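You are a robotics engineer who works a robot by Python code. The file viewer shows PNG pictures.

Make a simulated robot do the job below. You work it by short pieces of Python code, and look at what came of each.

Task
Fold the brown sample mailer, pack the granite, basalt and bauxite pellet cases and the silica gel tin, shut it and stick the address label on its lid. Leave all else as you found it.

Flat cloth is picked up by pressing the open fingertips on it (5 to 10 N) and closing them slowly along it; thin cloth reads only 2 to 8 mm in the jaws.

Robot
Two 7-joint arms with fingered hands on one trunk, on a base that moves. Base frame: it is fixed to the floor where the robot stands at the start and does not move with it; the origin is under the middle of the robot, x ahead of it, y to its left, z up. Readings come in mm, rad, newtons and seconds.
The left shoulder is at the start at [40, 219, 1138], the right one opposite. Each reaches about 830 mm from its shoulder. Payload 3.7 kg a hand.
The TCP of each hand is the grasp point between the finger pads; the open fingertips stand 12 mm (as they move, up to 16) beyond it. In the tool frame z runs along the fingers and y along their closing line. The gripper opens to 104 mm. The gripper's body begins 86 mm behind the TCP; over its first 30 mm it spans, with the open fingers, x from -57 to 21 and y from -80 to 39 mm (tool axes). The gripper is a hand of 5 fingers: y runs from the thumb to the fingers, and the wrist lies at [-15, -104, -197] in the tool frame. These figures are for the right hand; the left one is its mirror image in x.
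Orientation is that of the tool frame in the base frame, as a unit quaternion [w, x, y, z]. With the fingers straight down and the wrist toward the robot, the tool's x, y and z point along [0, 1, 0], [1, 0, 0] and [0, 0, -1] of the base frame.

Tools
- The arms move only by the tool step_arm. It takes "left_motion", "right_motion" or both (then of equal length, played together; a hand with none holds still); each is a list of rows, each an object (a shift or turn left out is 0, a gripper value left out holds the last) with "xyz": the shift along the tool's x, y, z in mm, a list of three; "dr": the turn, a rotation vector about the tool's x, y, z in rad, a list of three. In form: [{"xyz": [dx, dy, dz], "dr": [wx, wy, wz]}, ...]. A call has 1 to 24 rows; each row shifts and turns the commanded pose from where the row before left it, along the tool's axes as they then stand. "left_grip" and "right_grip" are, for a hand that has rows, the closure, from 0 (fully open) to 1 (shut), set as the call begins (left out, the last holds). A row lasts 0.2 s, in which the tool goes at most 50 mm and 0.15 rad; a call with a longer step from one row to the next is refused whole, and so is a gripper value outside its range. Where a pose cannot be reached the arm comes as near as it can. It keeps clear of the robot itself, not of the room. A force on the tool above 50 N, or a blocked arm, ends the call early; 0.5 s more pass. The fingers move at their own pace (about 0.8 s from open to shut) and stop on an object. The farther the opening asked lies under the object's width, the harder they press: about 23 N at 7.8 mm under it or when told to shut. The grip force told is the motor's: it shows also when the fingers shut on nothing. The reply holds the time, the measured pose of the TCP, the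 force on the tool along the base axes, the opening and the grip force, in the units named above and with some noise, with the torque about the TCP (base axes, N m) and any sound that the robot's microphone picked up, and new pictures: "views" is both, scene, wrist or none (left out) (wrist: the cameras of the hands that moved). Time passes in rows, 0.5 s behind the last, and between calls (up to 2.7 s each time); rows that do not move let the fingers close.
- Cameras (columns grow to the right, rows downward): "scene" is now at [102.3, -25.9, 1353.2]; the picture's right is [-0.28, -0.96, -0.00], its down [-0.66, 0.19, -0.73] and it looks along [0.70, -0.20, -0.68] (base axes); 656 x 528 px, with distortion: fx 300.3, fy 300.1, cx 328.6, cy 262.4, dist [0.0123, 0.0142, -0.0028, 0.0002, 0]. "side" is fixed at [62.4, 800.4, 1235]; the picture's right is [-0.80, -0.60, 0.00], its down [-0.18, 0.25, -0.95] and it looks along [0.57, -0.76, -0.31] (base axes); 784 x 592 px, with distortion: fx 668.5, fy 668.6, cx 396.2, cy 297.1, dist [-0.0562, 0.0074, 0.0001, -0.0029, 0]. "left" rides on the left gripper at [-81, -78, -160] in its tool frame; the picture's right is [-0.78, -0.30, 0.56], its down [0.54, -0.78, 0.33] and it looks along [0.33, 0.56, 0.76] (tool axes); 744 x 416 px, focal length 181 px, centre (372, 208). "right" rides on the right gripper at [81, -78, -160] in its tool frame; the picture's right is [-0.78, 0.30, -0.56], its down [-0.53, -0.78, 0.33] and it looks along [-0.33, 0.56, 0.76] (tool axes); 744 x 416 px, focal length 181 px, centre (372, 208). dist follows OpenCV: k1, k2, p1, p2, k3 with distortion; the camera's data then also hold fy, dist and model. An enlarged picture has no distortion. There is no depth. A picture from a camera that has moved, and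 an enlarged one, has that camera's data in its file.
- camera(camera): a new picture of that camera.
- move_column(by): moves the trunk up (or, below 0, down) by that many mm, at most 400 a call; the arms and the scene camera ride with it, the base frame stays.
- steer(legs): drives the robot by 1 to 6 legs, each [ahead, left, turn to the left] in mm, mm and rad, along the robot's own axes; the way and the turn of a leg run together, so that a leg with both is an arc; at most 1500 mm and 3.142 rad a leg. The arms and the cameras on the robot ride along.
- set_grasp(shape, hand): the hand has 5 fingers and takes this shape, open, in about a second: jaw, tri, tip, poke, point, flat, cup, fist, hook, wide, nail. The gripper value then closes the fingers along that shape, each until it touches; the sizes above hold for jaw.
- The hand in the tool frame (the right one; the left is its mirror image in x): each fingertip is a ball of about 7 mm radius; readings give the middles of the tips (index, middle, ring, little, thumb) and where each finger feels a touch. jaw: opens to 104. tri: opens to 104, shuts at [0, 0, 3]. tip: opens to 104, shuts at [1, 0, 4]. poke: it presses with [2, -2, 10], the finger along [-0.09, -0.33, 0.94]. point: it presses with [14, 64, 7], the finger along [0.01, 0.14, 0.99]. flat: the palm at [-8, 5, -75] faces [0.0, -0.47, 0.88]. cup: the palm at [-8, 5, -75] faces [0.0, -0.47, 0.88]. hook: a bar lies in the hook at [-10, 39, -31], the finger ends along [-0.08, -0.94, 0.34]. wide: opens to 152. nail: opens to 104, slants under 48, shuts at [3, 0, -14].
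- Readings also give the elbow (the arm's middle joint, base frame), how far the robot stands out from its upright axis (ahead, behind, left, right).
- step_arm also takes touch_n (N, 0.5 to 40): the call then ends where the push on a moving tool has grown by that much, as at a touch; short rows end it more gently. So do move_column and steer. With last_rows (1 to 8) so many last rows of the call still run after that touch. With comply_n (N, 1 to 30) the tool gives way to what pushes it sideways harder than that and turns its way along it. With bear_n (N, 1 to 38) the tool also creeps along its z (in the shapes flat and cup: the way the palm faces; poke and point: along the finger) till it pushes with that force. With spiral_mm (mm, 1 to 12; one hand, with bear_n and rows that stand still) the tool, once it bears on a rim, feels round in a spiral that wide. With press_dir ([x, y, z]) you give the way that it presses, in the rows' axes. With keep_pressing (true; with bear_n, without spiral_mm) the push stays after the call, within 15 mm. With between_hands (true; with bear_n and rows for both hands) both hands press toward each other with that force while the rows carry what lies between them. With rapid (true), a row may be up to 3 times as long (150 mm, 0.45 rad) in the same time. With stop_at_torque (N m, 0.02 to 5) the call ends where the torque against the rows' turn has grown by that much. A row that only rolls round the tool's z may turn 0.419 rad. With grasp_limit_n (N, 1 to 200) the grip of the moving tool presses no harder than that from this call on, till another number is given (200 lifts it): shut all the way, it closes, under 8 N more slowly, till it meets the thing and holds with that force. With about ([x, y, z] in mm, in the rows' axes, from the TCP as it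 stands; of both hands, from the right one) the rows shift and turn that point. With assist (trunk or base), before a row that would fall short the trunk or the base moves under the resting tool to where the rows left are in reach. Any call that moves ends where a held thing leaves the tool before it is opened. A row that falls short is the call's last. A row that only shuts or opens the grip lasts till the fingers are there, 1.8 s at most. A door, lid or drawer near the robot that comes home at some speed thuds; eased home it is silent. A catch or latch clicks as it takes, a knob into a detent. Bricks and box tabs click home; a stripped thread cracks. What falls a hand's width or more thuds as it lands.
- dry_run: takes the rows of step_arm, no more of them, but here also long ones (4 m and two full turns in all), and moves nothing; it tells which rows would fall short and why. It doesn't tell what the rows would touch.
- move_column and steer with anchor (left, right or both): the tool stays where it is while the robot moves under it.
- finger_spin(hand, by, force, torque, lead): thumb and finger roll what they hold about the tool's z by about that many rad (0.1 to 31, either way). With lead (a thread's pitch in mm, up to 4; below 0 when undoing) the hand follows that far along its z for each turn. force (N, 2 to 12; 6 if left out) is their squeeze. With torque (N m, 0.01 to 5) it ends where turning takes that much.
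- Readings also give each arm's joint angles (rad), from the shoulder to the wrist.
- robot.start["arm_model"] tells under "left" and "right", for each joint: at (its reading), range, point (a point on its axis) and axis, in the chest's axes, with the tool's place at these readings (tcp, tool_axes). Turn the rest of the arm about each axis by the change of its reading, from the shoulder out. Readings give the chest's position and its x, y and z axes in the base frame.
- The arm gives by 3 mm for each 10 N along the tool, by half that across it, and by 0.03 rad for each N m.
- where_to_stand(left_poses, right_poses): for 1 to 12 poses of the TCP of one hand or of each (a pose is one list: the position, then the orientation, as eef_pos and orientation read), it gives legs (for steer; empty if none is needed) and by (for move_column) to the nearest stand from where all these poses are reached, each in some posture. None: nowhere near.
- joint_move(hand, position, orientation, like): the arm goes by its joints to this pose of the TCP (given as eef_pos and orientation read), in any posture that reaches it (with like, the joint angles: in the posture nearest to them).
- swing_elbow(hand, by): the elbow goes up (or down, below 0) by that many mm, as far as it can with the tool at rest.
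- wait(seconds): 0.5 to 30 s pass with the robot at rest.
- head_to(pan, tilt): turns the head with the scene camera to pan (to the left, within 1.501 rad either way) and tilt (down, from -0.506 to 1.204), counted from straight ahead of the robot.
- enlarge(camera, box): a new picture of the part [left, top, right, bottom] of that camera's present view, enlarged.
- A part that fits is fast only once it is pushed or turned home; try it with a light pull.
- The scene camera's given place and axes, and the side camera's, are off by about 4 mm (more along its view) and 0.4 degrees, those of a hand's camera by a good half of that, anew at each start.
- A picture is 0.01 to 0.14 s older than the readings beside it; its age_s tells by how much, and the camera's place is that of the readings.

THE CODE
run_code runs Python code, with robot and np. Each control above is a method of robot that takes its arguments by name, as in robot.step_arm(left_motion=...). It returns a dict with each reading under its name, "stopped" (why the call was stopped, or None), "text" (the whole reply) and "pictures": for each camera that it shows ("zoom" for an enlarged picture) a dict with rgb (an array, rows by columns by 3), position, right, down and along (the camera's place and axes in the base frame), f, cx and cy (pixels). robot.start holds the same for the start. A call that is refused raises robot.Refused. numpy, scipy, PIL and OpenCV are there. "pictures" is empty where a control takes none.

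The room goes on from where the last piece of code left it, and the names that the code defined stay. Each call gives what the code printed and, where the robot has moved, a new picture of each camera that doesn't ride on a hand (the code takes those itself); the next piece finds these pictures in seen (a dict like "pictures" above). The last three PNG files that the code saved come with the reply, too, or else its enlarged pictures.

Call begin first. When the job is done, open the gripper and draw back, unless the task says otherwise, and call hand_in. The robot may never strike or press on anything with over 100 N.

Request:
begin()

```text
The code runs in /workdir/runs/start0.
time_s: 0.0
left_eef_pos: [490.2, -41.8, 1072.1]
left_orientation: [0.0, 0.706, 0.708, -0.001]
left_wrist_force: [0.3, 1.1, 0.8]
left_wrist_torque: [0.02, -0.02, 0.0]
left_finger_gap: 103.6
left_grasp_force: 0.0
left_shape: jaw
left_fingertips: [[-6.1, 57.8, 3.5], [10.7, 58.6, 4.2], [28.4, 59.8, -0.1], [42.8, 57.2, -19.0], [-0.3, -58.8, 1.8]]
left_joint angles: [1.782, 0.19, -1.386, 1.656, 1.152, -1.695, 1.401]
left_elbow: [345.1, 261.8, 1206.1]
right_eef_pos: [337.9, -353.3, 1093.8]
right_orientation: [0.0, 0.708, 0.707, 0.0]
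right_wrist_force: [0.4, 0.1, -0.3]
right_wrist_torque: [-0.02, -0.01, 0.02]
right_finger_gap: 103.6
right_grasp_force: 0.2
right_shape: jaw
right_fingertips: [[5.8, 57.6, 3.1], [-11.0, 59.0, 3.7], [-27.9, 58.7, -0.3], [-43.0, 57.2, -18.8], [-0.6, -59.2, 2.5]]
right_joint angles: [0.473, 1.422, 0.293, 2.297, 1.538, -1.756, 0.688]
right_elbow: [78.5, -533.7, 1108.6]
trunk travel left (down, up): [-375.0, 96.0]
robot x, y, heading: [-0.8, -1.3, 0.0]
stands out: [566.0, 360.0, 316.0, 608.0]
chest position: [1.1, -2.2, 1137.3]
chest axes: [[1.0, 0.0, -0.0014], [0.0, 1.0, 0.0019], [0.0014, -0.0019, 1.0]]
head pan, tilt: [-0.281, 0.75]
at 0 s; pictures: scene, side
```

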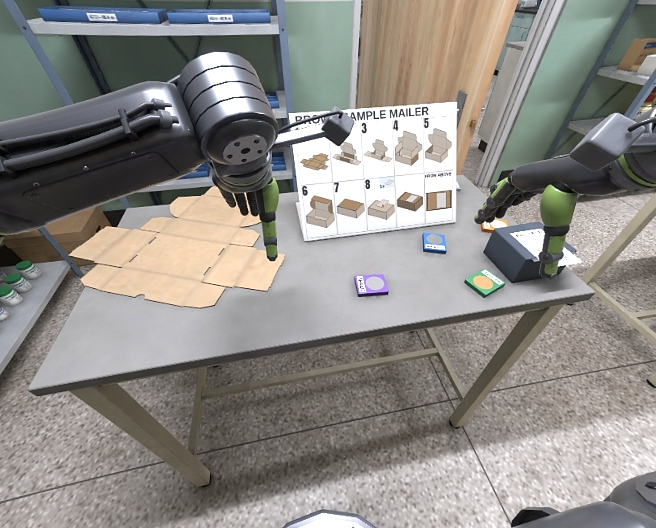

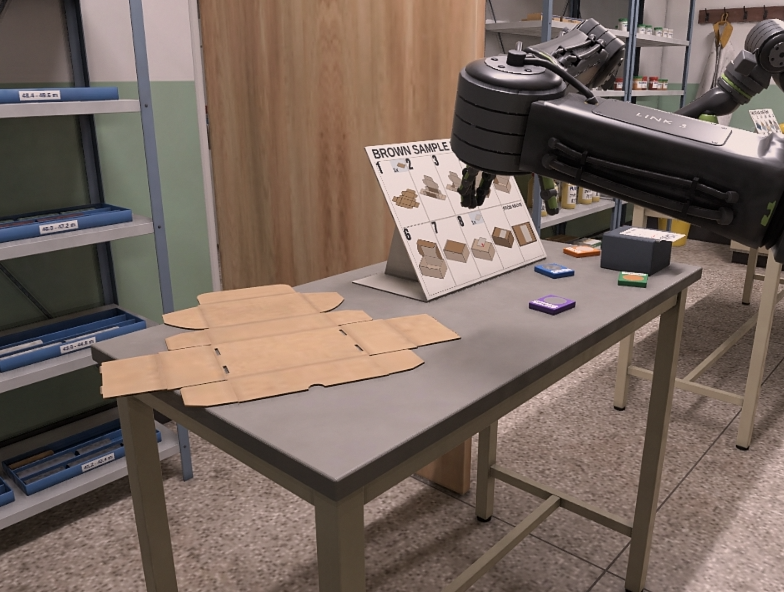

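```python
import json
from PIL import Image
def save(p,name):
    Image.fromarray(np.asarray(p['rgb']).astype(np.uint8)).save(name)
print(robot.start.keys())
print(robot.start['arm_model'])
r=robot.enlarge(camera='scene',box=[285,95,465,245]); save(r['pictures']['zoom'],'a.png'); print(r['text'])
r=robot.enlarge(camera='side',box=[355,130,555,310]); save(r['pictures']['zoom'],'b.png')
r=robot.enlarge(camera='side',box=[80,260,480,430]); save(r['pictures']['zoom'],'c.png')
```

```text
dict_keys(['stopped', 'text', 'time_s', 'left_eef_pos', 'left_orientation', 'left_wrist_force', 'left_wrist_torque', 'left_finger_gap', 'left_grasp_force', 'left_shape', 'left_fingertips', 'left_joint angles', 'left_elbow', 'right_eef_pos', 'right_orientation', 'right_wrist_force', 'right_wrist_torque', 'right_finger_gap', 'right_grasp_force', 'right_shape', 'right_fingertips', 'right_joint angles', 'right_elbow', 'trunk travel left (down, up)', 'robot x, y, heading', 'stands out', 'chest position', 'chest axes', 'head pan, tilt', 'pictures', 'arm_model'])
{'left': {'at': [1.78268, 0.18954, -1.38597, 1.65597, 1.15192, -1.69454, 1.4022], 'range': [[-1.15192, 2.96706], [-0.40143, 2.56563], [-2.56563, 2.56563], [0.03491, 2.51327], [-2.86234, 2.86234], [-2.00713, 2.00713], [-3.00197, 3.00197]], 'point': [[38.4, 152.8, 0.3], [38.4, 221.3, 0.2], [129.8, 239.3, 20.0], [345.7, 261.9, 70.5], [370.7, 172.5, 93.9], [382.7, -22.1, 134.2], [415.8, -22.2, 90.3]], 'axis': [[0.0, -1.0, 0.0019], [-0.2117, 0.0019, 0.9773], [-0.9598, -0.1889, -0.2075], [0.2419, -0.1824, -0.953], [-0.06, 0.9775, -0.2023], [-0.7863, -0.1711, -0.5936], [-0.6028, 0.0018, 0.7979]], 'slides': [False, False, False, False, False, False, False], 'tcp': [487.4, -37.7, -62.9], 'tool_axes': [[-0.0016, 1.0, -0.0035], [1.0, 0.0016, 0.0012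], [0.0012, -0.0035, -1.0]]}, 'right': {'at': [0.47333, 1.42192, 0.29322, 2.29616, 1.53781, -1.75667, 0.68714], 'range': [[-1.15192, 2.96706], [-0.40143, 2.56563], [-2.56563, 2.56563], [0.03491, 2.51327], [-2.86234, 2.86234], [-2.00713, 2.00713], [-3.00197, 3.00197]], 'point': [[38.4, -148.4, 0.9], [38.4, -216.9, 1.1], [44.9, -311.1, -11.3], [74.3, -531.5, -26.3], [131.2, -488.3, 37.5], [229.7, -363.9, 157.7], [262.9, -364.0, 113.9]], 'axis': [[0.0, -1.0, 0.0019], [-0.8894, -0.0009, -0.4571], [0.0678, -0.9892, -0.13], [-0.6897, -0.1406, 0.7103], [0.4945, 0.6251, 0.6039], [0.5059, -0.772, 0.3848], [0.6032, -0.0022, -0.7976]], 'slides': [False, False, False, False, False, False, False], 'tcp': [334.5, -349.4, -39.4], 'tool_axes': [[0.0, 1.0, -0.0028], [1.0, 0.0, 0.0018], [0.0018, -0.0028, -1.0]]}}
3.55 times; it has an f, cx and cy of its own
at 0 s; pictures: a.png, b.png, c.png
```

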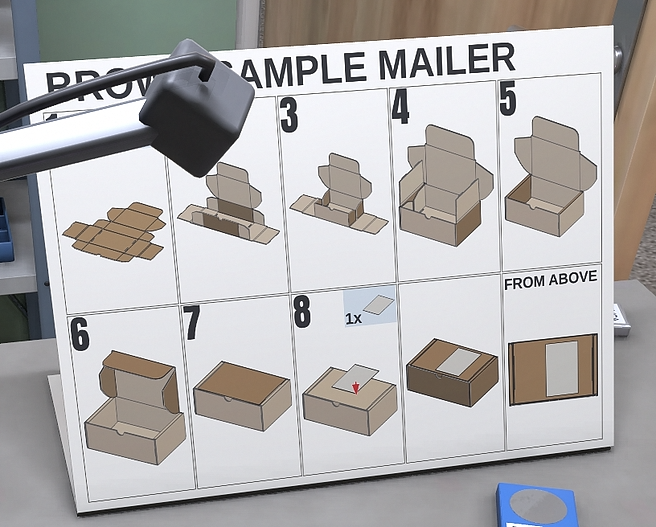

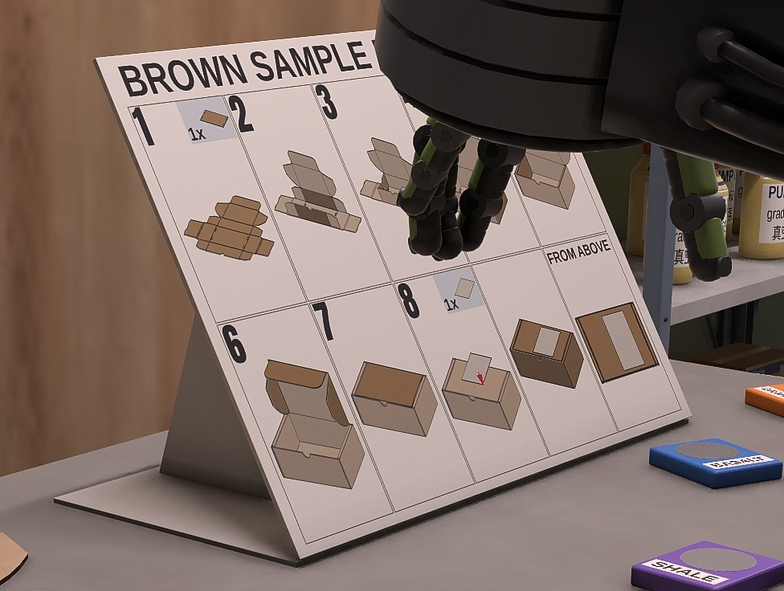

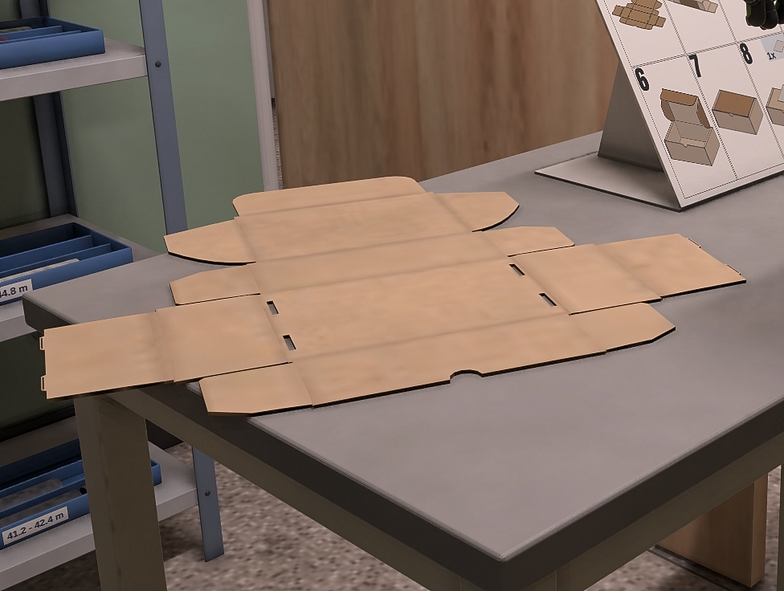

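```python
r=robot.enlarge(camera='scene',box=[325,125,405,185]); save(r['pictures']['zoom'],'a.png'); print(r['text'])
r=robot.enlarge(camera='scene',box=[385,115,465,175]); save(r['pictures']['zoom'],'b.png')
r=robot.enlarge(camera='scene',box=[340,190,610,320]); save(r['pictures']['zoom'],'c.png')
print({k:(v if k!='rgb' else v.shape) for k,v in r['pictures']['zoom'].items()})
print({k:(v if k!='rgb' else v.shape) for k,v in robot.start['pictures']['scene'].items()})
```

```text
8.22 times; it has an f, cx and cy of its own
{'position': array([ 102.3,  -25.9, 1353.2]), 'right': array([-0.2781, -0.9605, -0.0015]), 'down': array([-0.6565,  0.1912, -0.7297]), 'along': array([ 0.7011, -0.202 , -0.6838]), 'f': 745.6, 'cx': -28.3, 'cy': 281.6, 'age_s': 0.042, 'rgb': (527, 656, 3)}
{'position': array([ 102.3,  -25.9, 1353.2]), 'right': array([-0.2781, -0.9605, -0.0015]), 'down': array([-0.6565,  0.1912, -0.7297]), 'along': array([ 0.7011, -0.202 , -0.6838]), 'f': 300.3, 'cx': 328.6, 'cy': 262.4, 'fy': 300.1, 'dist': array([ 0.0123,  0.0142, -0.0028,  0.0002,  0.    ]), 'model': 'radial', 'age_s': 0.042, 'rgb': (528, 656, 3)}
at 0 s; pictures: a.png, b.png, c.png
```

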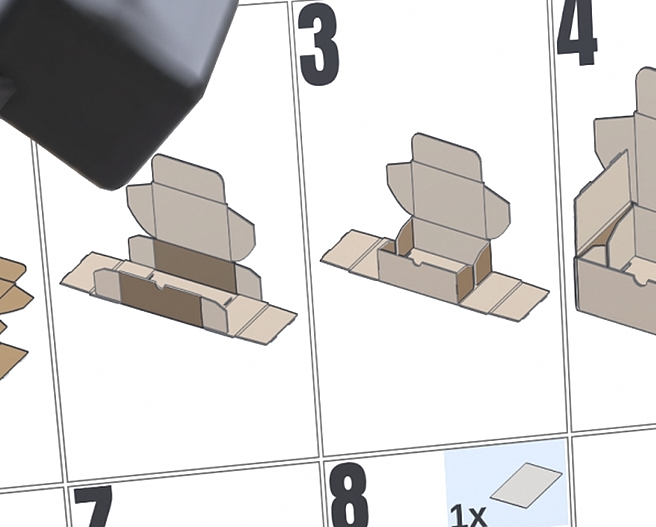

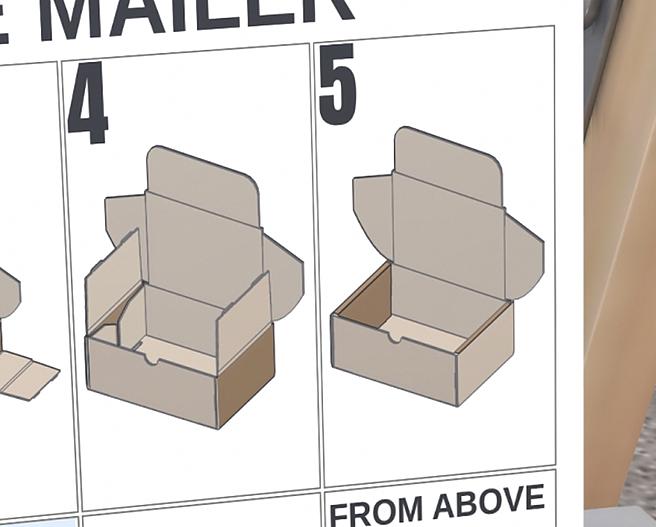

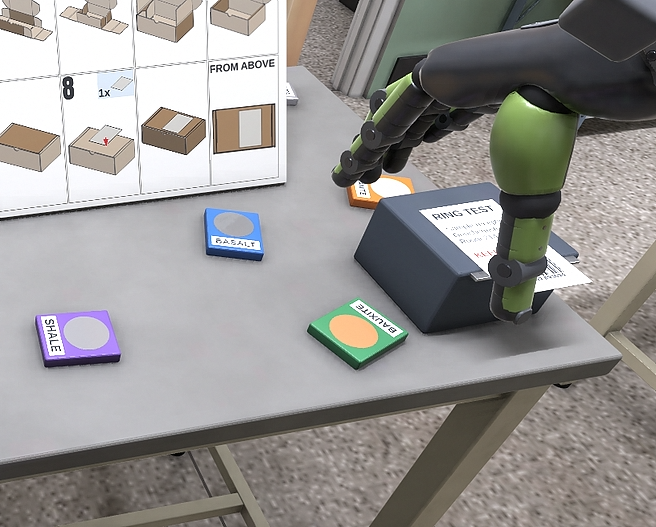

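```python
r=robot.enlarge(camera='scene',box=[298,178,378,238]); save(r['pictures']['zoom'],'a.png'); print(r['text'])
r=robot.camera(camera='left'); save(r['pictures']['left'],'b.png')
r=robot.camera(camera='right'); save(r['pictures']['right'],'c.png')
print({k:(v if k!='rgb' else v.shape) for k,v in r['pictures']['right'].items()})
```

```text
8.21 times; it has an f, cx and cy of its own
{'position': array([ 259.7, -271.7, 1254.6]), 'right': array([ 0.2958, -0.7759,  0.5571]), 'down': array([-0.7769, -0.5348, -0.3324]), 'along': array([ 0.5559, -0.3345, -0.761 ]), 'f': 180.6, 'cx': 372.0, 'cy': 208.0, 'age_s': 0.022, 'rgb': (416, 744, 3)}
at 0 s; pictures: a.png, b.png, c.png
```

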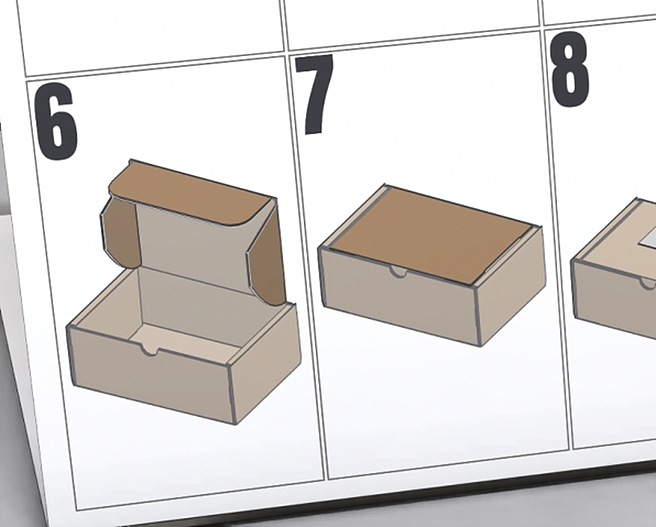

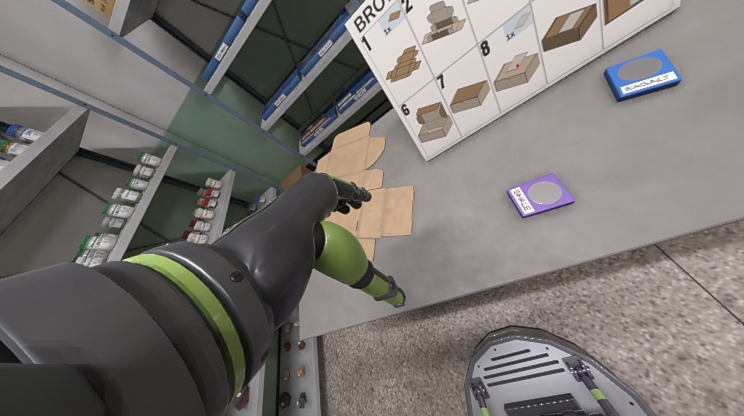

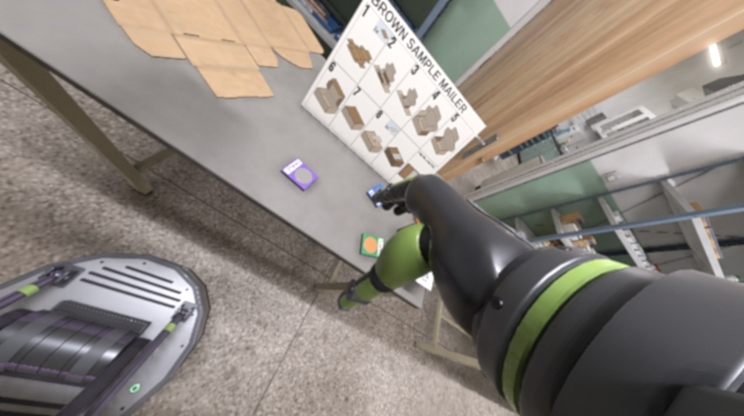

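```python
import cv2
from scipy.spatial.transform import Rotation as Rot
from PIL import ImageDraw
np.set_printoptions(precision=3,suppress=True,linewidth=160)
def ray(p,uv):
    f=p['f']; fy=p.get('fy',f)
    if 'dist' in p and p['dist'] is not None:
        K=np.array([[f,0,p['cx']],[0,fy,p['cy']],[0,0,1]])
        x,y=cv2.undistortPoints(np.array([[uv]],float),K,np.array(p['dist'],float))[0,0]
    else:
        x=(uv[0]-p['cx'])/f; y=(uv[1]-p['cy'])/fy
    d=x*np.array(p['right'])+y*np.array(p['down'])+np.array(p['along'])
    return np.array(p['position'],float),d/np.linalg.norm(d)
def onz(p,uv,z):
    o,d=ray(p,uv); return o+d*(z-o[2])/d[2]
def tri(*obs):
    A=np.zeros((3,3)); b=np.zeros(3); rs=[]
    for p,uv in obs:
        o,d=ray(p,uv); M=np.eye(3)-np.outer(d,d); A+=M; b+=M@o; rs.append((o,M))
    X=np.linalg.solve(A,b)
    return X,[round(float(np.linalg.norm(M@(X-o))),1) for o,M in rs]
def proj(p,X):
    X=np.atleast_2d(np.array(X,float))-np.array(p['position'])
    x=X@np.array(p['right']); y=X@np.array(p['down']); z=X@np.array(p['along'])
    x=x/z;y=y/z
    if 'dist' in p and p['dist'] is not None:
        k1,k2,p1,p2,k3=p['dist']; r2=x*x+y*y; k=1+k1*r2+k2*r2**2+k3*r2**3
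        x,y=x*k+2*p1*x*y+p2*(r2+2*x*x), y*k+p1*(r2+2*y*y)+2*p2*x*y
    return np.stack([x*p['f']+p['cx'],y*p.get('fy',p['f'])+p['cy']],1)
def zoom(cam,box,name=None):
    r=robot.enlarge(camera=cam,box=[int(b) for b in box]); p=r['pictures']['zoom']
    if name: save(p,name)
    return p
S0=robot.start['pictures']['scene']; D0=robot.start['pictures']['side']
print(tri((S0,(29,389)),(D0,(335,483))))
print(tri((S0,(595,292)),(D0,(702,267))))
print(tri((S0,(145,297)),(D0,(317,385))))
print(tri((S0,(304,241)),(D0,(427,301))))
z1=zoom('scene',[60,180,300,330],'a.png')
z2=zoom('side',[80,260,480,430],'b.png')
z3=zoom('side',[520,200,720,330],'c.png')
```

```text
(array([453.084, 380.219, 858.628]), [0.8, 0.8])
(array([ 355.509, -684.824,  863.708]), [1.1, 1.1])
(array([612.971, 233.549, 862.108]), [1.7, 1.7])
(array([ 693.101, -131.298,  866.936]), [1.5, 1.5])
at 0 s; pictures: a.png, b.png, c.png
```

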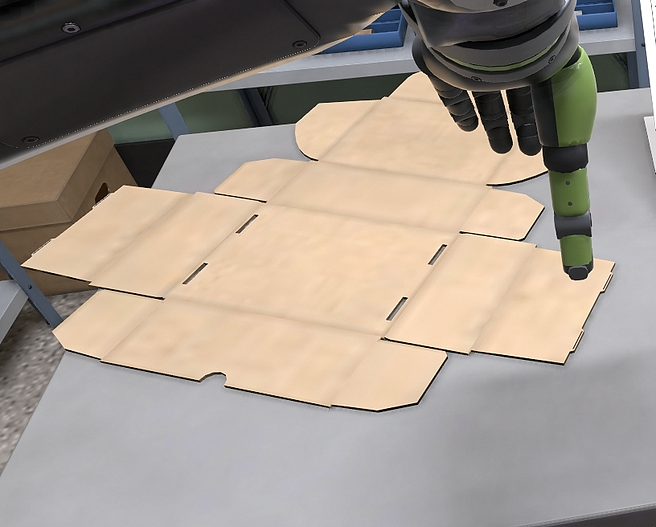

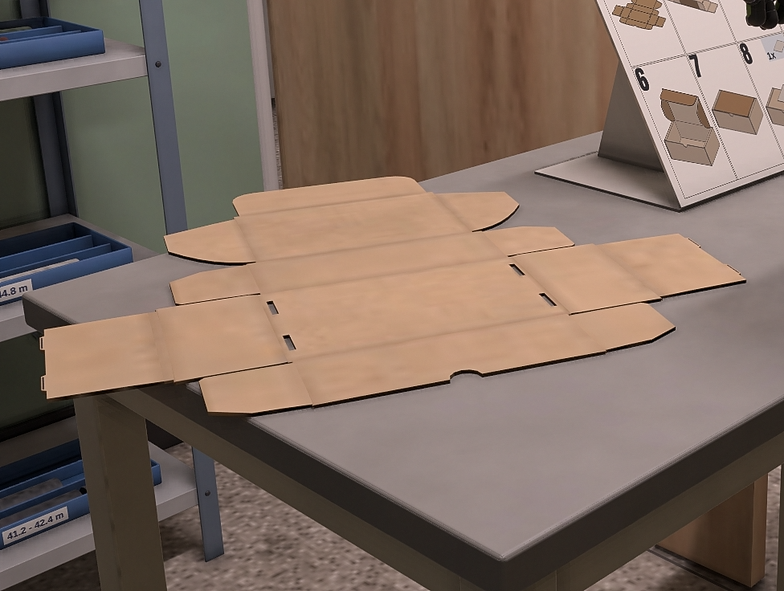

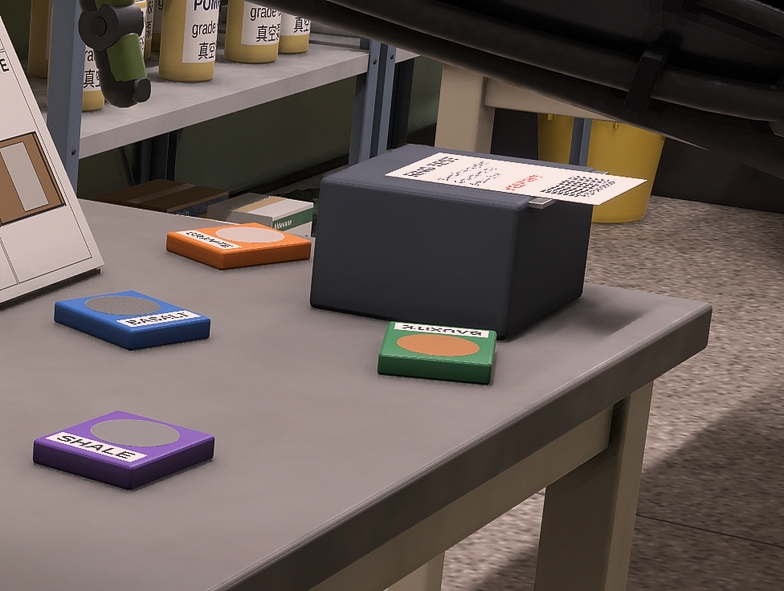

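```python
def ortho(p,z,xr,yr,s=1.0,grid=50,name=None):
    # image: up = +x, left = +y
    xs=np.arange(xr[1],xr[0],-1/s); ys=np.arange(yr[1],yr[0],-1/s)
    Y,X=np.meshgrid(ys,xs)
    P=np.stack([X.ravel(),Y.ravel(),np.full(X.size,z)],1)
    uv=proj(p,P).astype(np.float32)
    im=cv2.remap(np.asarray(p['rgb']).astype(np.uint8),uv[:,0].reshape(X.shape),uv[:,1].reshape(X.shape),cv2.INTER_CUBIC)
    I=Image.fromarray(im); d=ImageDraw.Draw(I)
    if grid:
        for x in np.arange(np.ceil(xr[0]/grid)*grid,xr[1],grid):
            for y in np.arange(np.ceil(yr[0]/grid)*grid,yr[1],grid):
                u=(yr[1]-y)*s; v=(xr[1]-x)*s
                d.line([u-3,v,u+3,v],fill=(255,0,0)); d.line([u,v-3,u,v+3],fill=(255,0,0))
            d.text((2,(xr[1]-x)*s-5),str(int(x)),fill=(255,255,0))
        for y in np.arange(np.ceil(yr[0]/grid)*grid,yr[1],grid):
            d.text(((yr[1]-y)*s-8,2),str(int(y)),fill=(255,255,0))
    if name: I.save(name)
    return I
ortho(S0,861,(300,1150),(-800,600),0.8,100,'a.png')
ortho(z1,863,(520,1100),(-120,520),1.5,50,'b.png')
ortho(z2,863,(520,1100),(-120,520),1.5,50,'c.png')
```

```text
at 0 s; pictures: a.png, b.png, c.png
```

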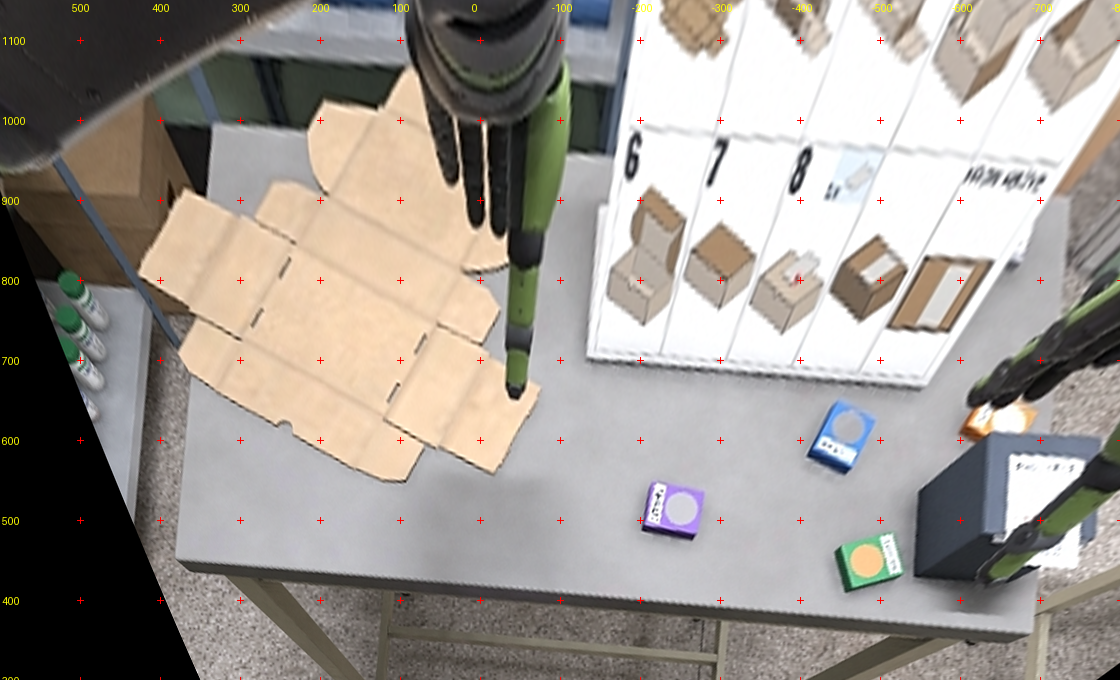

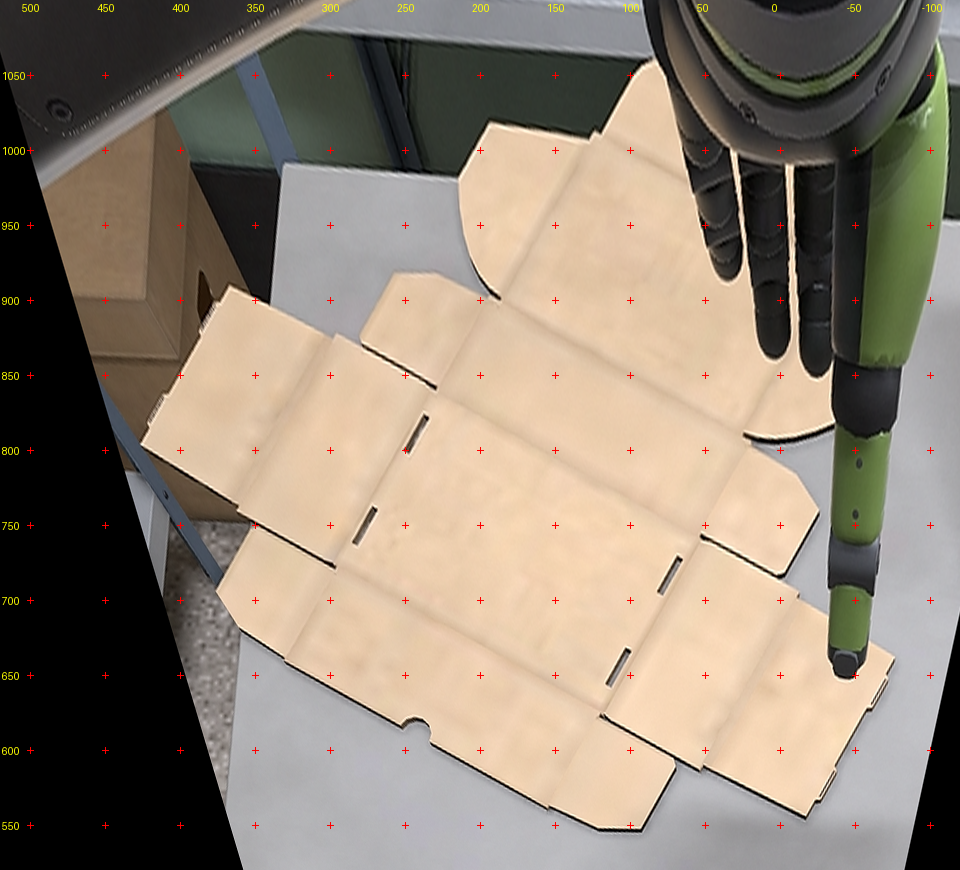

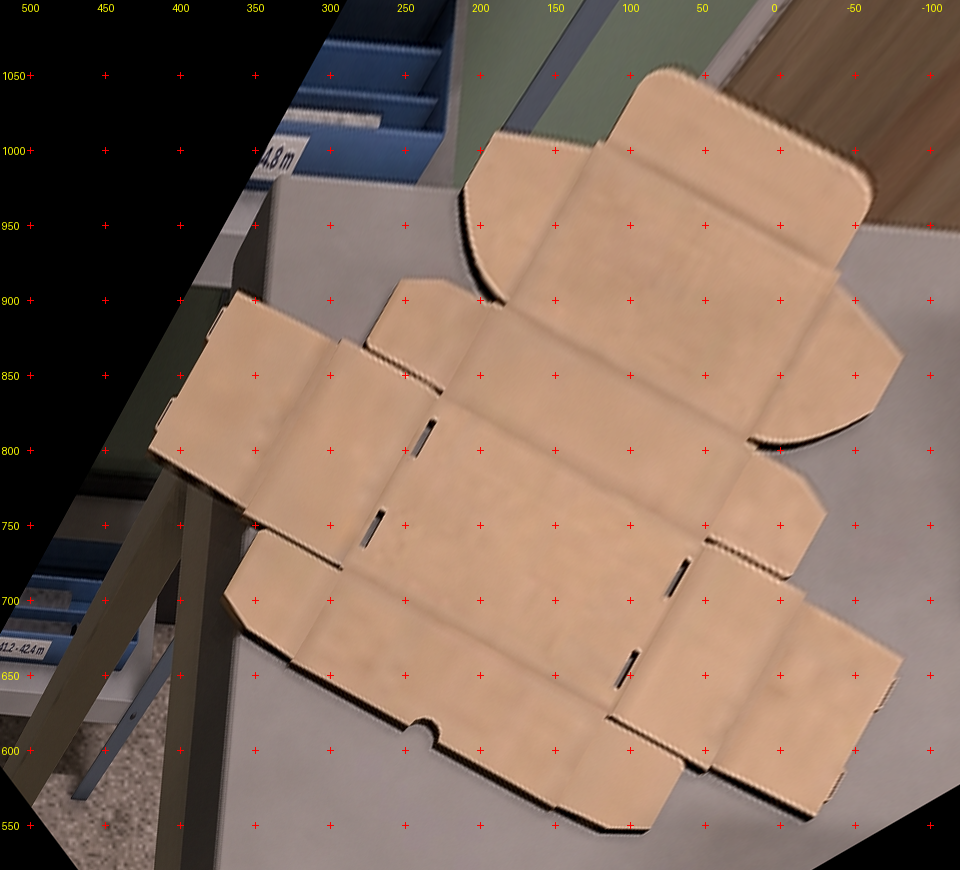

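```python
ST=dict(robot.start)
def upd(r):
    for k,v in r.items():
        if k not in('pictures','text'): ST[k]=v
    return r
def q2R(q): return Rot.from_quat([q[1],q[2],q[3],q[0]]).as_matrix()
def R2q(R):
    x,y,z,w=Rot.from_matrix(R).as_quat(); return [float(w),float(x),float(y),float(z)]
def pose(h): return np.array(ST[h+'_eef_pos'],float),q2R(ST[h+'_orientation'])
def Rz(d): return Rot.from_euler('z',d,degrees=True).as_matrix()
def Rx(d): return Rot.from_euler('x',d,degrees=True).as_matrix()
def Ry(d): return Rot.from_euler('y',d,degrees=True).as_matrix()
def Ra(ax,d): 
    ax=np.array(ax,float); return Rot.from_rotvec(ax/np.linalg.norm(ax)*np.radians(d)).as_matrix()
DOWN=np.array([[0,1,0],[1,0,0],[0,0,-1.]]).T
def interp(p0,R0,p1,R1,n):
    rv=Rot.from_matrix(R0.T@R1).as_rotvec()
    return [(p0+(p1-p0)*i/n,R0@Rot.from_rotvec(rv*i/n).as_matrix()) for i in range(1,n+1)]
def nsteps(p0,R0,p1,R1,step,astep):
    a=np.linalg.norm(Rot.from_matrix(R0.T@R1).as_rotvec())
    return max(1,int(np.ceil(max(np.linalg.norm(p1-p0)/step,a/astep))))
def torows(p,R,path):
    rows=[]
    for p1,R1 in path:
        rows.append({'xyz':[float(v) for v in R.T@(p1-p)],'dr':[float(v) for v in Rot.from_matrix(R.T@R1).as_rotvec()]})
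        p,R=p1,R1
    return rows
def brief(r,hs=('left','right')):
    s=''
    for h in hs:
        s+=f"{h[0].upper()} p={np.round(ST[h+'_eef_pos'],1)} F={np.round(ST[h+'_wrist_force'],1)} gap={ST[h+'_finger_gap']} gf={ST[h+'_grasp_force']} | "
    print(s,'stopped:',r.get('stopped'))
    ex=[l for l in r['text'].split('\n') if not any(l.startswith(k) for k in ('time_s','left_eef','right_eef','left_ori','right_ori','left_wrist','right_wrist','left_finger_gap','right_finger_gap','left_grasp','right_grasp','left_shape','right_shape','left_fingertips','right_fingertips','left_joint','right_joint','left_elbow','right_elbow','trunk travel','robot x','stands out','chest','head pan'))]
    if ex: print('   >>',' / '.join(ex))
def dense(p,R,wps,step,astep):
    path=[]
    for p1,R1 in wps:
        p1=p if p1 is None else np.array(p1,float); R1=R if R1 is None else R1
        path+=interp(p,R,p1,R1,nsteps(p,R,p1,R1,step,astep)); p,R=p1,R1
    return path
def go(h,wps,step=35,astep=0.12,grip=None,quiet=False,**kw):
    if isinstance(wps,tuple): wps=[wps]
    p,R=pose(h); path=dense(p,R,wps,step,astep); rows=torows(p,R,path)
    for i in range(0,len(rows),24):
        a={h+'_motion':rows[i:i+24]}
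        if grip is not None: a[h+'_grip']=grip
        r=upd(robot.step_arm(**a,**kw))
        if r['stopped']: break
    if not quiet or r['stopped']:
        brief(r,(h,)); pe,Re=pose(h)
        print('   err',np.round(pe-path[-1][0],1),round(np.degrees(np.linalg.norm(Rot.from_matrix(Re.T@path[-1][1]).as_rotvec())),1))
    return r
def dry(h,wps):
    if isinstance(wps,tuple): wps=[wps]
    p,R=pose(h); path=[]
    for p1,R1 in wps: path.append((np.array(p1,float),R1))
    r=robot.dry_run(**{h+'_motion':torows(p,R,path)}); print(r['text']); return r
dry('left',[((420,250,1120),DOWN)])
r=robot.where_to_stand(left_poses=[[731,172,900]+R2q(Rz(-29)@DOWN)]); print(r)
```

```text
every row is in reach
left fingertips at the last pose, as now bent (base frame): [[477.0, 245.0, 1119.0], [478.0, 262.0, 1118.0], [479.0, 279.0, 1122.0], [476.0, 294.0, 1141.0], [360.0, 251.0, 1120.0]]
{'stopped': None, 'text': 'legs: [[150.0, 0.0, 0.0]]\nby: 0.0', 'legs': [[150.0, 0.0, 0.0]], 'by': 0.0, 'pictures': {}}
at 0 s; pictures: scene, side
```

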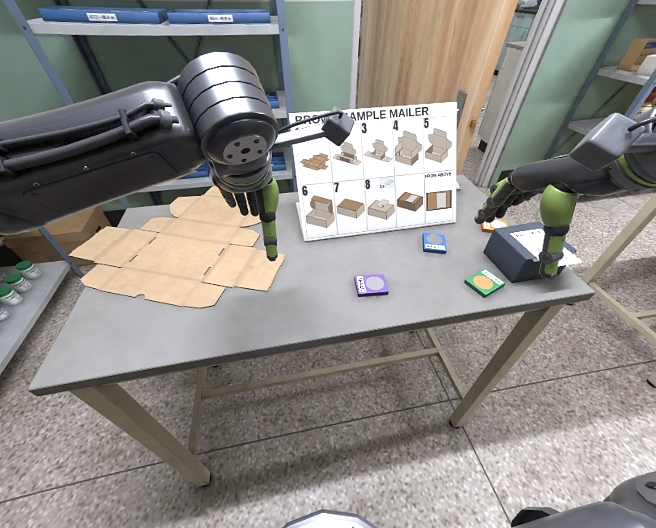

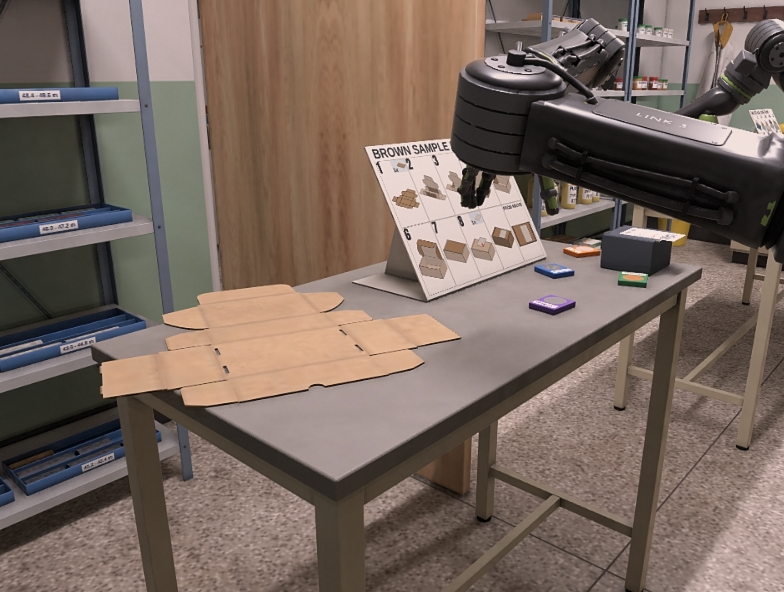

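```python
r=go('left',((440,250,1100),DOWN))
print(ST['left_joint angles'],ST['left_elbow'])
r=upd(robot.head_to(pan=1.0,tilt=0.9)); save(r['pictures']['scene'],'a.png'); HL=r['pictures']['scene']
r=upd(robot.head_to(pan=-1.1,tilt=0.9)); save(r['pictures']['scene'],'b.png'); HR=r['pictures']['scene']
r=upd(robot.head_to(pan=0.0,tilt=1.2)); save(r['pictures']['scene'],'c.png'); HD=r['pictures']['scene']
r=upd(robot.head_to(pan=0.0,tilt=0.7))
```

```text
L p=[ 439.2  251.2 1101.1] F=[-0.1 -0.4 -0.3] gap=103.6 gf=0.1 |  stopped: None
   >> left joints allow a turn about the tool's z of: [3.316, -2.443]
   err [-0.8  1.2  1.1] 0.2
[1.751, 1.101, -1.189, 2.101, 1.375, -1.642, 0.955] [194.3, 493.6, 1172.7]
at 10 s; pictures: scene, side, a.png, b.png, c.png
```

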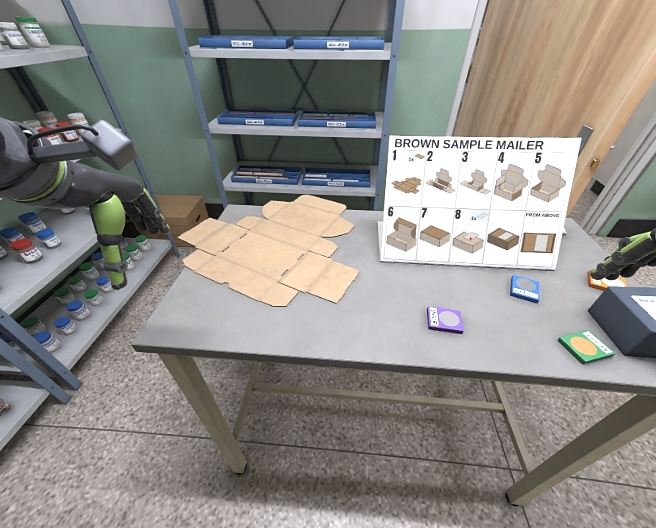

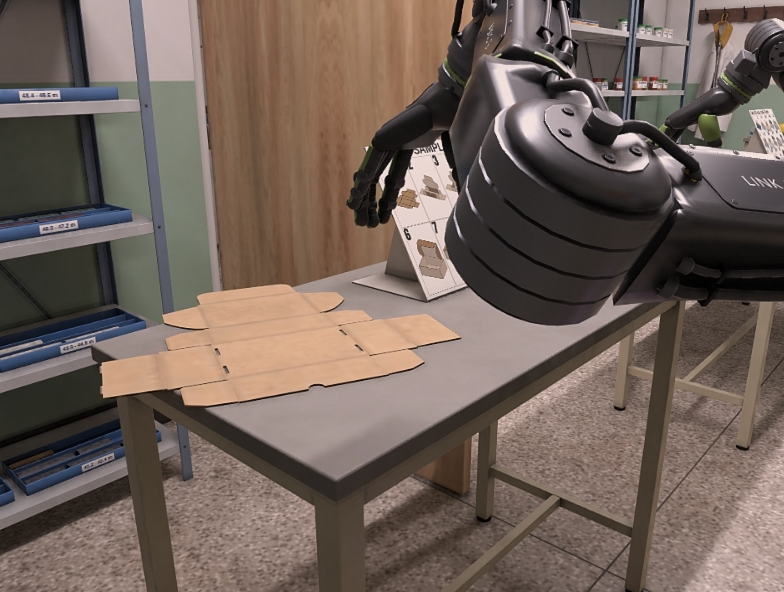

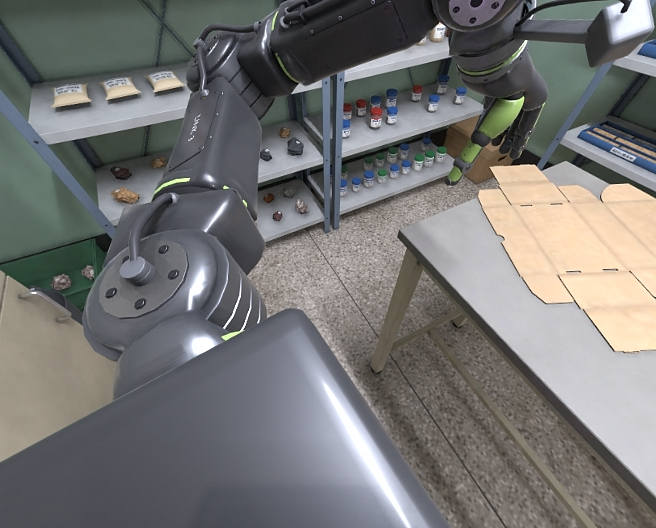

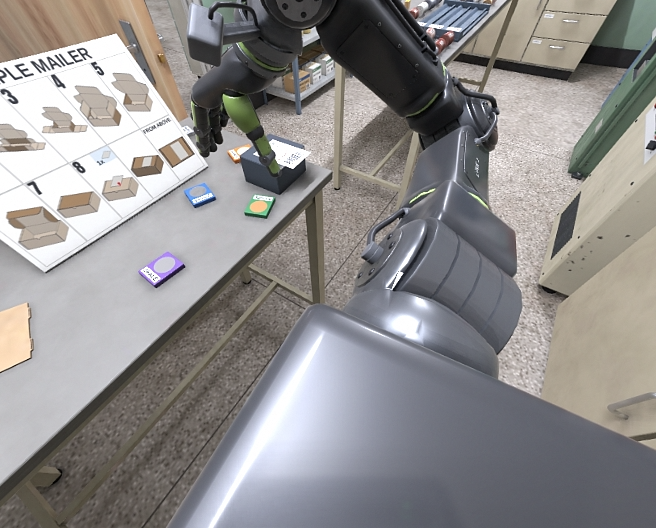

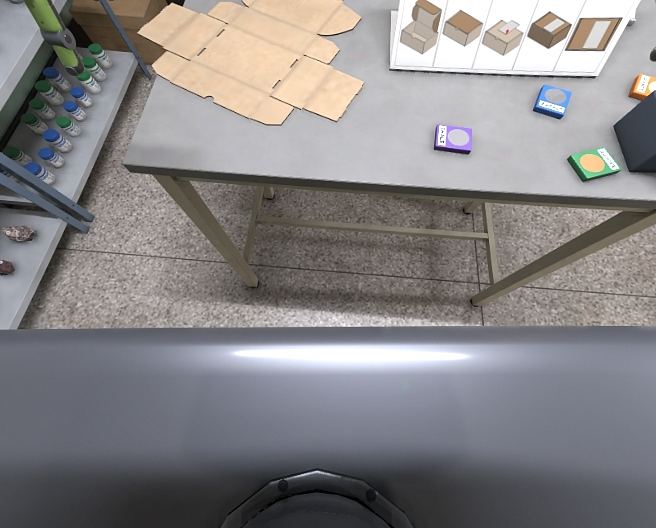

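```python
S1=seen['scene']
for nm,p,uv in [('legFL',S1,(238,470)),('legFR',S1,(514,503)),('shelf foot',S1,(78,388)),('shelf foot2',S1,(68,403)),('shelf L',HL,(330,232)),('cab',HL,(110,380)),('beige',HR,(540,290)),('table2 leg',HR,(336,188))]:
    print(nm,onz(p,uv,0))
print(tri((S1,(258,386)),(D0,(558,500))))
print('base front', onz(robot.start['pictures']['scene'],(325,511),250))
r=go('left',((520,130,1020),DOWN))
def handshots(h,name,half=130):
    p,R=pose(h); c=p+R@np.array([0,0,-70.])
    ims=[]
    for cam in ('scene','side'):
        P=robot.camera(camera=cam)['pictures'][cam]
        uv=proj(P,c)[0]; d=np.linalg.norm(c-P['position']); w=half*P['f']/d*1.15
        H,W=P['rgb'].shape[:2]
        z=zoom(cam,[max(0,uv[0]-w),max(0,uv[1]-w),min(W,uv[0]+w),min(H,uv[1]+w)])
        ims.append(Image.fromarray(z['rgb'].astype(np.uint8)).resize((500,int(500*z['rgb'].shape[0]/z['rgb'].shape[1]))))
    return ims
def mont(ims,name,cols=2):
    w=max(i.width for i in ims); h=max(i.height for i in ims); rows=(len(ims)+cols-1)//cols
    M=Image.new('RGB',(w*cols,h*rows))
    for k,i in enumerate(ims): M.paste(i,((k%cols)*w,(k//cols)*h))
    M.save(name)
ims=[]
for sh in ('jaw','poke','point','flat'):
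    r=upd(robot.set_grasp(shape=sh,hand='left')); print(sh,r['left_fingertips'],r['left_eef_pos'])
    ims+=handshots('left','x')
mont(ims[:4],'a.png'); mont(ims[4:],'b.png')
```

```text
legFL [478.872 346.793   0.   ]
legFR [ 385.347 -657.994    0.   ]
shelf foot [ 811.456 1157.811    0.   ]
shelf foot2 [ 743.574 1156.294    0.   ]
shelf L [ 771.317 1153.569    0.   ]
cab [-507.659  919.755    0.   ]
beige [ -537.534 -1350.811     0.   ]
table2 leg [  795.26  -1631.502     0.   ]
(array([356.619, 135.518, 778.436]), [45.4, 45.4])
base front [243.992 -54.542 250.   ]
L p=[ 520.2  129.4 1019. ] F=[-0.2  0.   0.1] gap=103.5 gf=0.1 |  stopped: None
   >> left joints allow a turn about the tool's z of: [2.618, -2.443]
   err [ 0.2 -0.6 -1. ] 0.5
jaw [[-6.1, 57.8, 3.5], [10.7, 58.6, 4.2], [28.4, 59.8, -0.1], [42.8, 57.2, -19.0], [-0.3, -58.8, 1.8]] [520.5, 129.0, 1018.8]
poke [[-0.7, 8.7, 4.9], [9.1, -4.0, -46.0], [24.6, -6.7, -52.2], [38.0, -8.2, -55.9], [-37.0, 39.4, -31.6]] [520.4, 129.1, 1018.9]
point [[-13.6, 66.9, -1.5], [10.2, -8.3, -51.8], [24.5, -10.7, -56.8], [37.4, -11.1, -61.3], [-19.0, 32.7, -26.6]] [520.4, 129.1, 1018.9]
flat [[-12.1, 94.6, -23.0], [11.4, 103.1, -15.7], [31.6, 88.2, -15.9], [56.4, 67.1, -28.3], [-40.9, 57.3, -48.4]] [520.6, 129.0, 1018.7]
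at 17 s; pictures: scene, side, a.png, b.png
```

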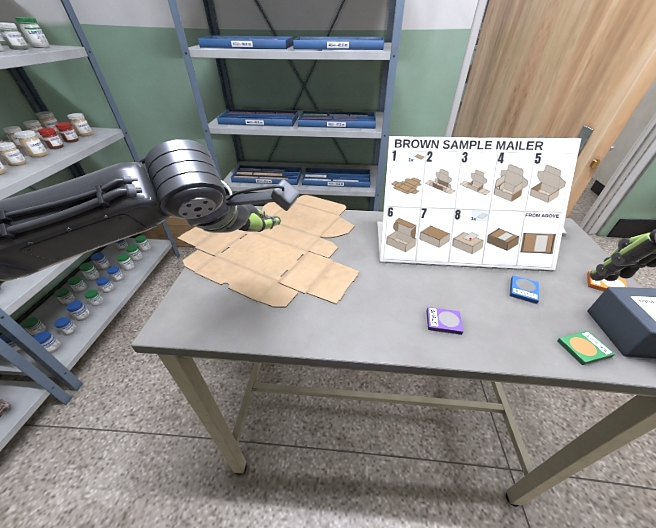

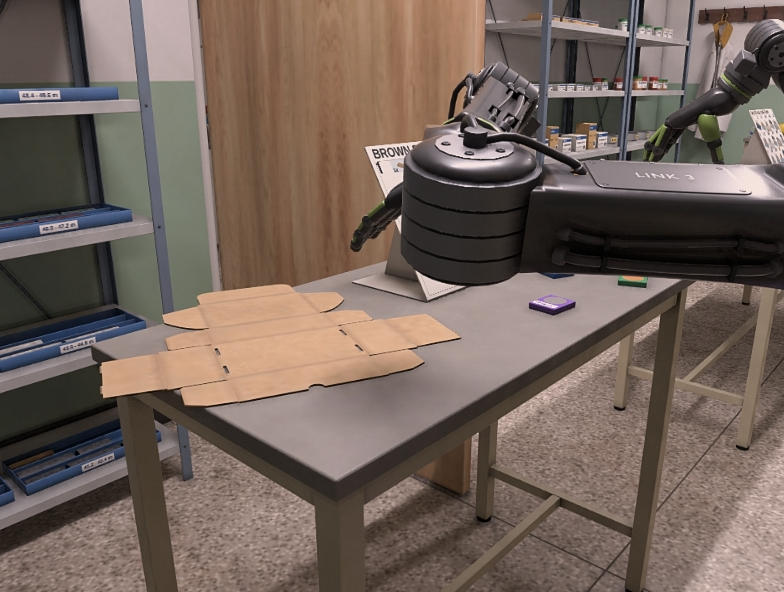

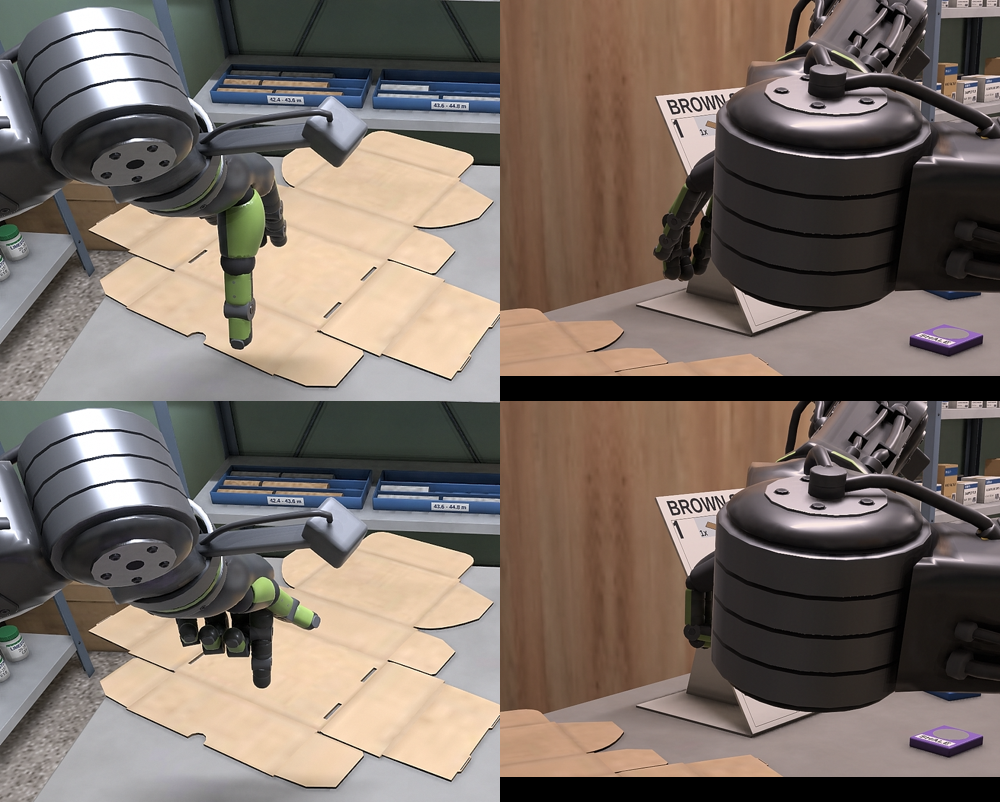

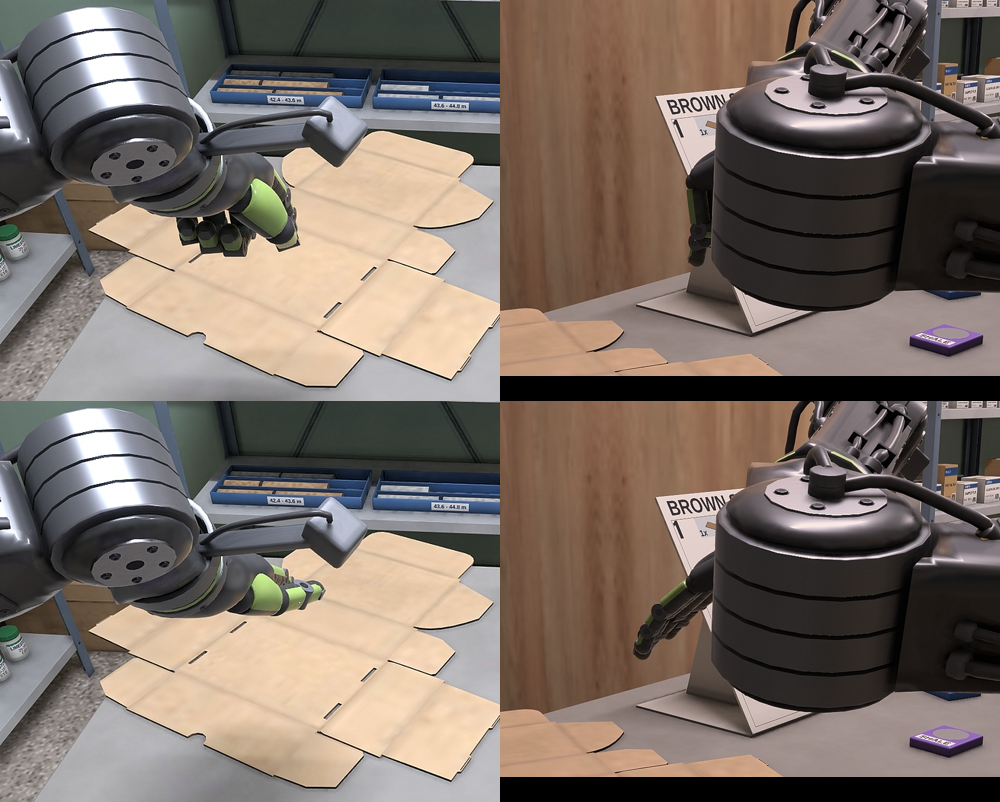

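```python
r=upd(robot.set_grasp(shape='jaw',hand='left'))
r=go('left',((380,400,1100),DOWN))
Rp=Rz(90)@DOWN
dry('right',[((450,-50,1130),Rp)])
r=go('right',((450,-50,1130),Rp))
print(ST['right_joint angles'],ST['right_elbow'])
r=upd(robot.head_to(pan=-0.2,tilt=0.5))
```

```text
L p=[ 378.4  399.8 1101.3] F=[ 0.  -0.1  0.3] gap=99.1 gf=0.0 |  stopped: None
   >> left joints allow a turn about the tool's z of: [1.92, -0.873]
   err [-1.6 -0.2  1.3] 0.2
every row is in reach
right fingertips at the last pose, as now bent (base frame): [[444.0, 8.0, 1128.0], [461.0, 9.0, 1127.0], [478.0, 9.0, 1131.0], [492.0, 7.0, 1150.0], [450.0, -109.0, 1129.0]]
R p=[ 451.5  -50.4 1130.4] F=[0.7 0.5 0.6] gap=103.8 gf=0.0 |  stopped: None
   >> right joints allow a turn about the tool's z of: [1.222, 0.0]
   err [ 1.5 -0.4  0.4] 0.2
[-1.037, 2.56, 1.4, 1.522, 2.4, -1.203, -0.677] [279.8, -377.5, 1275.2]
at 26 s; pictures: scene, side
```

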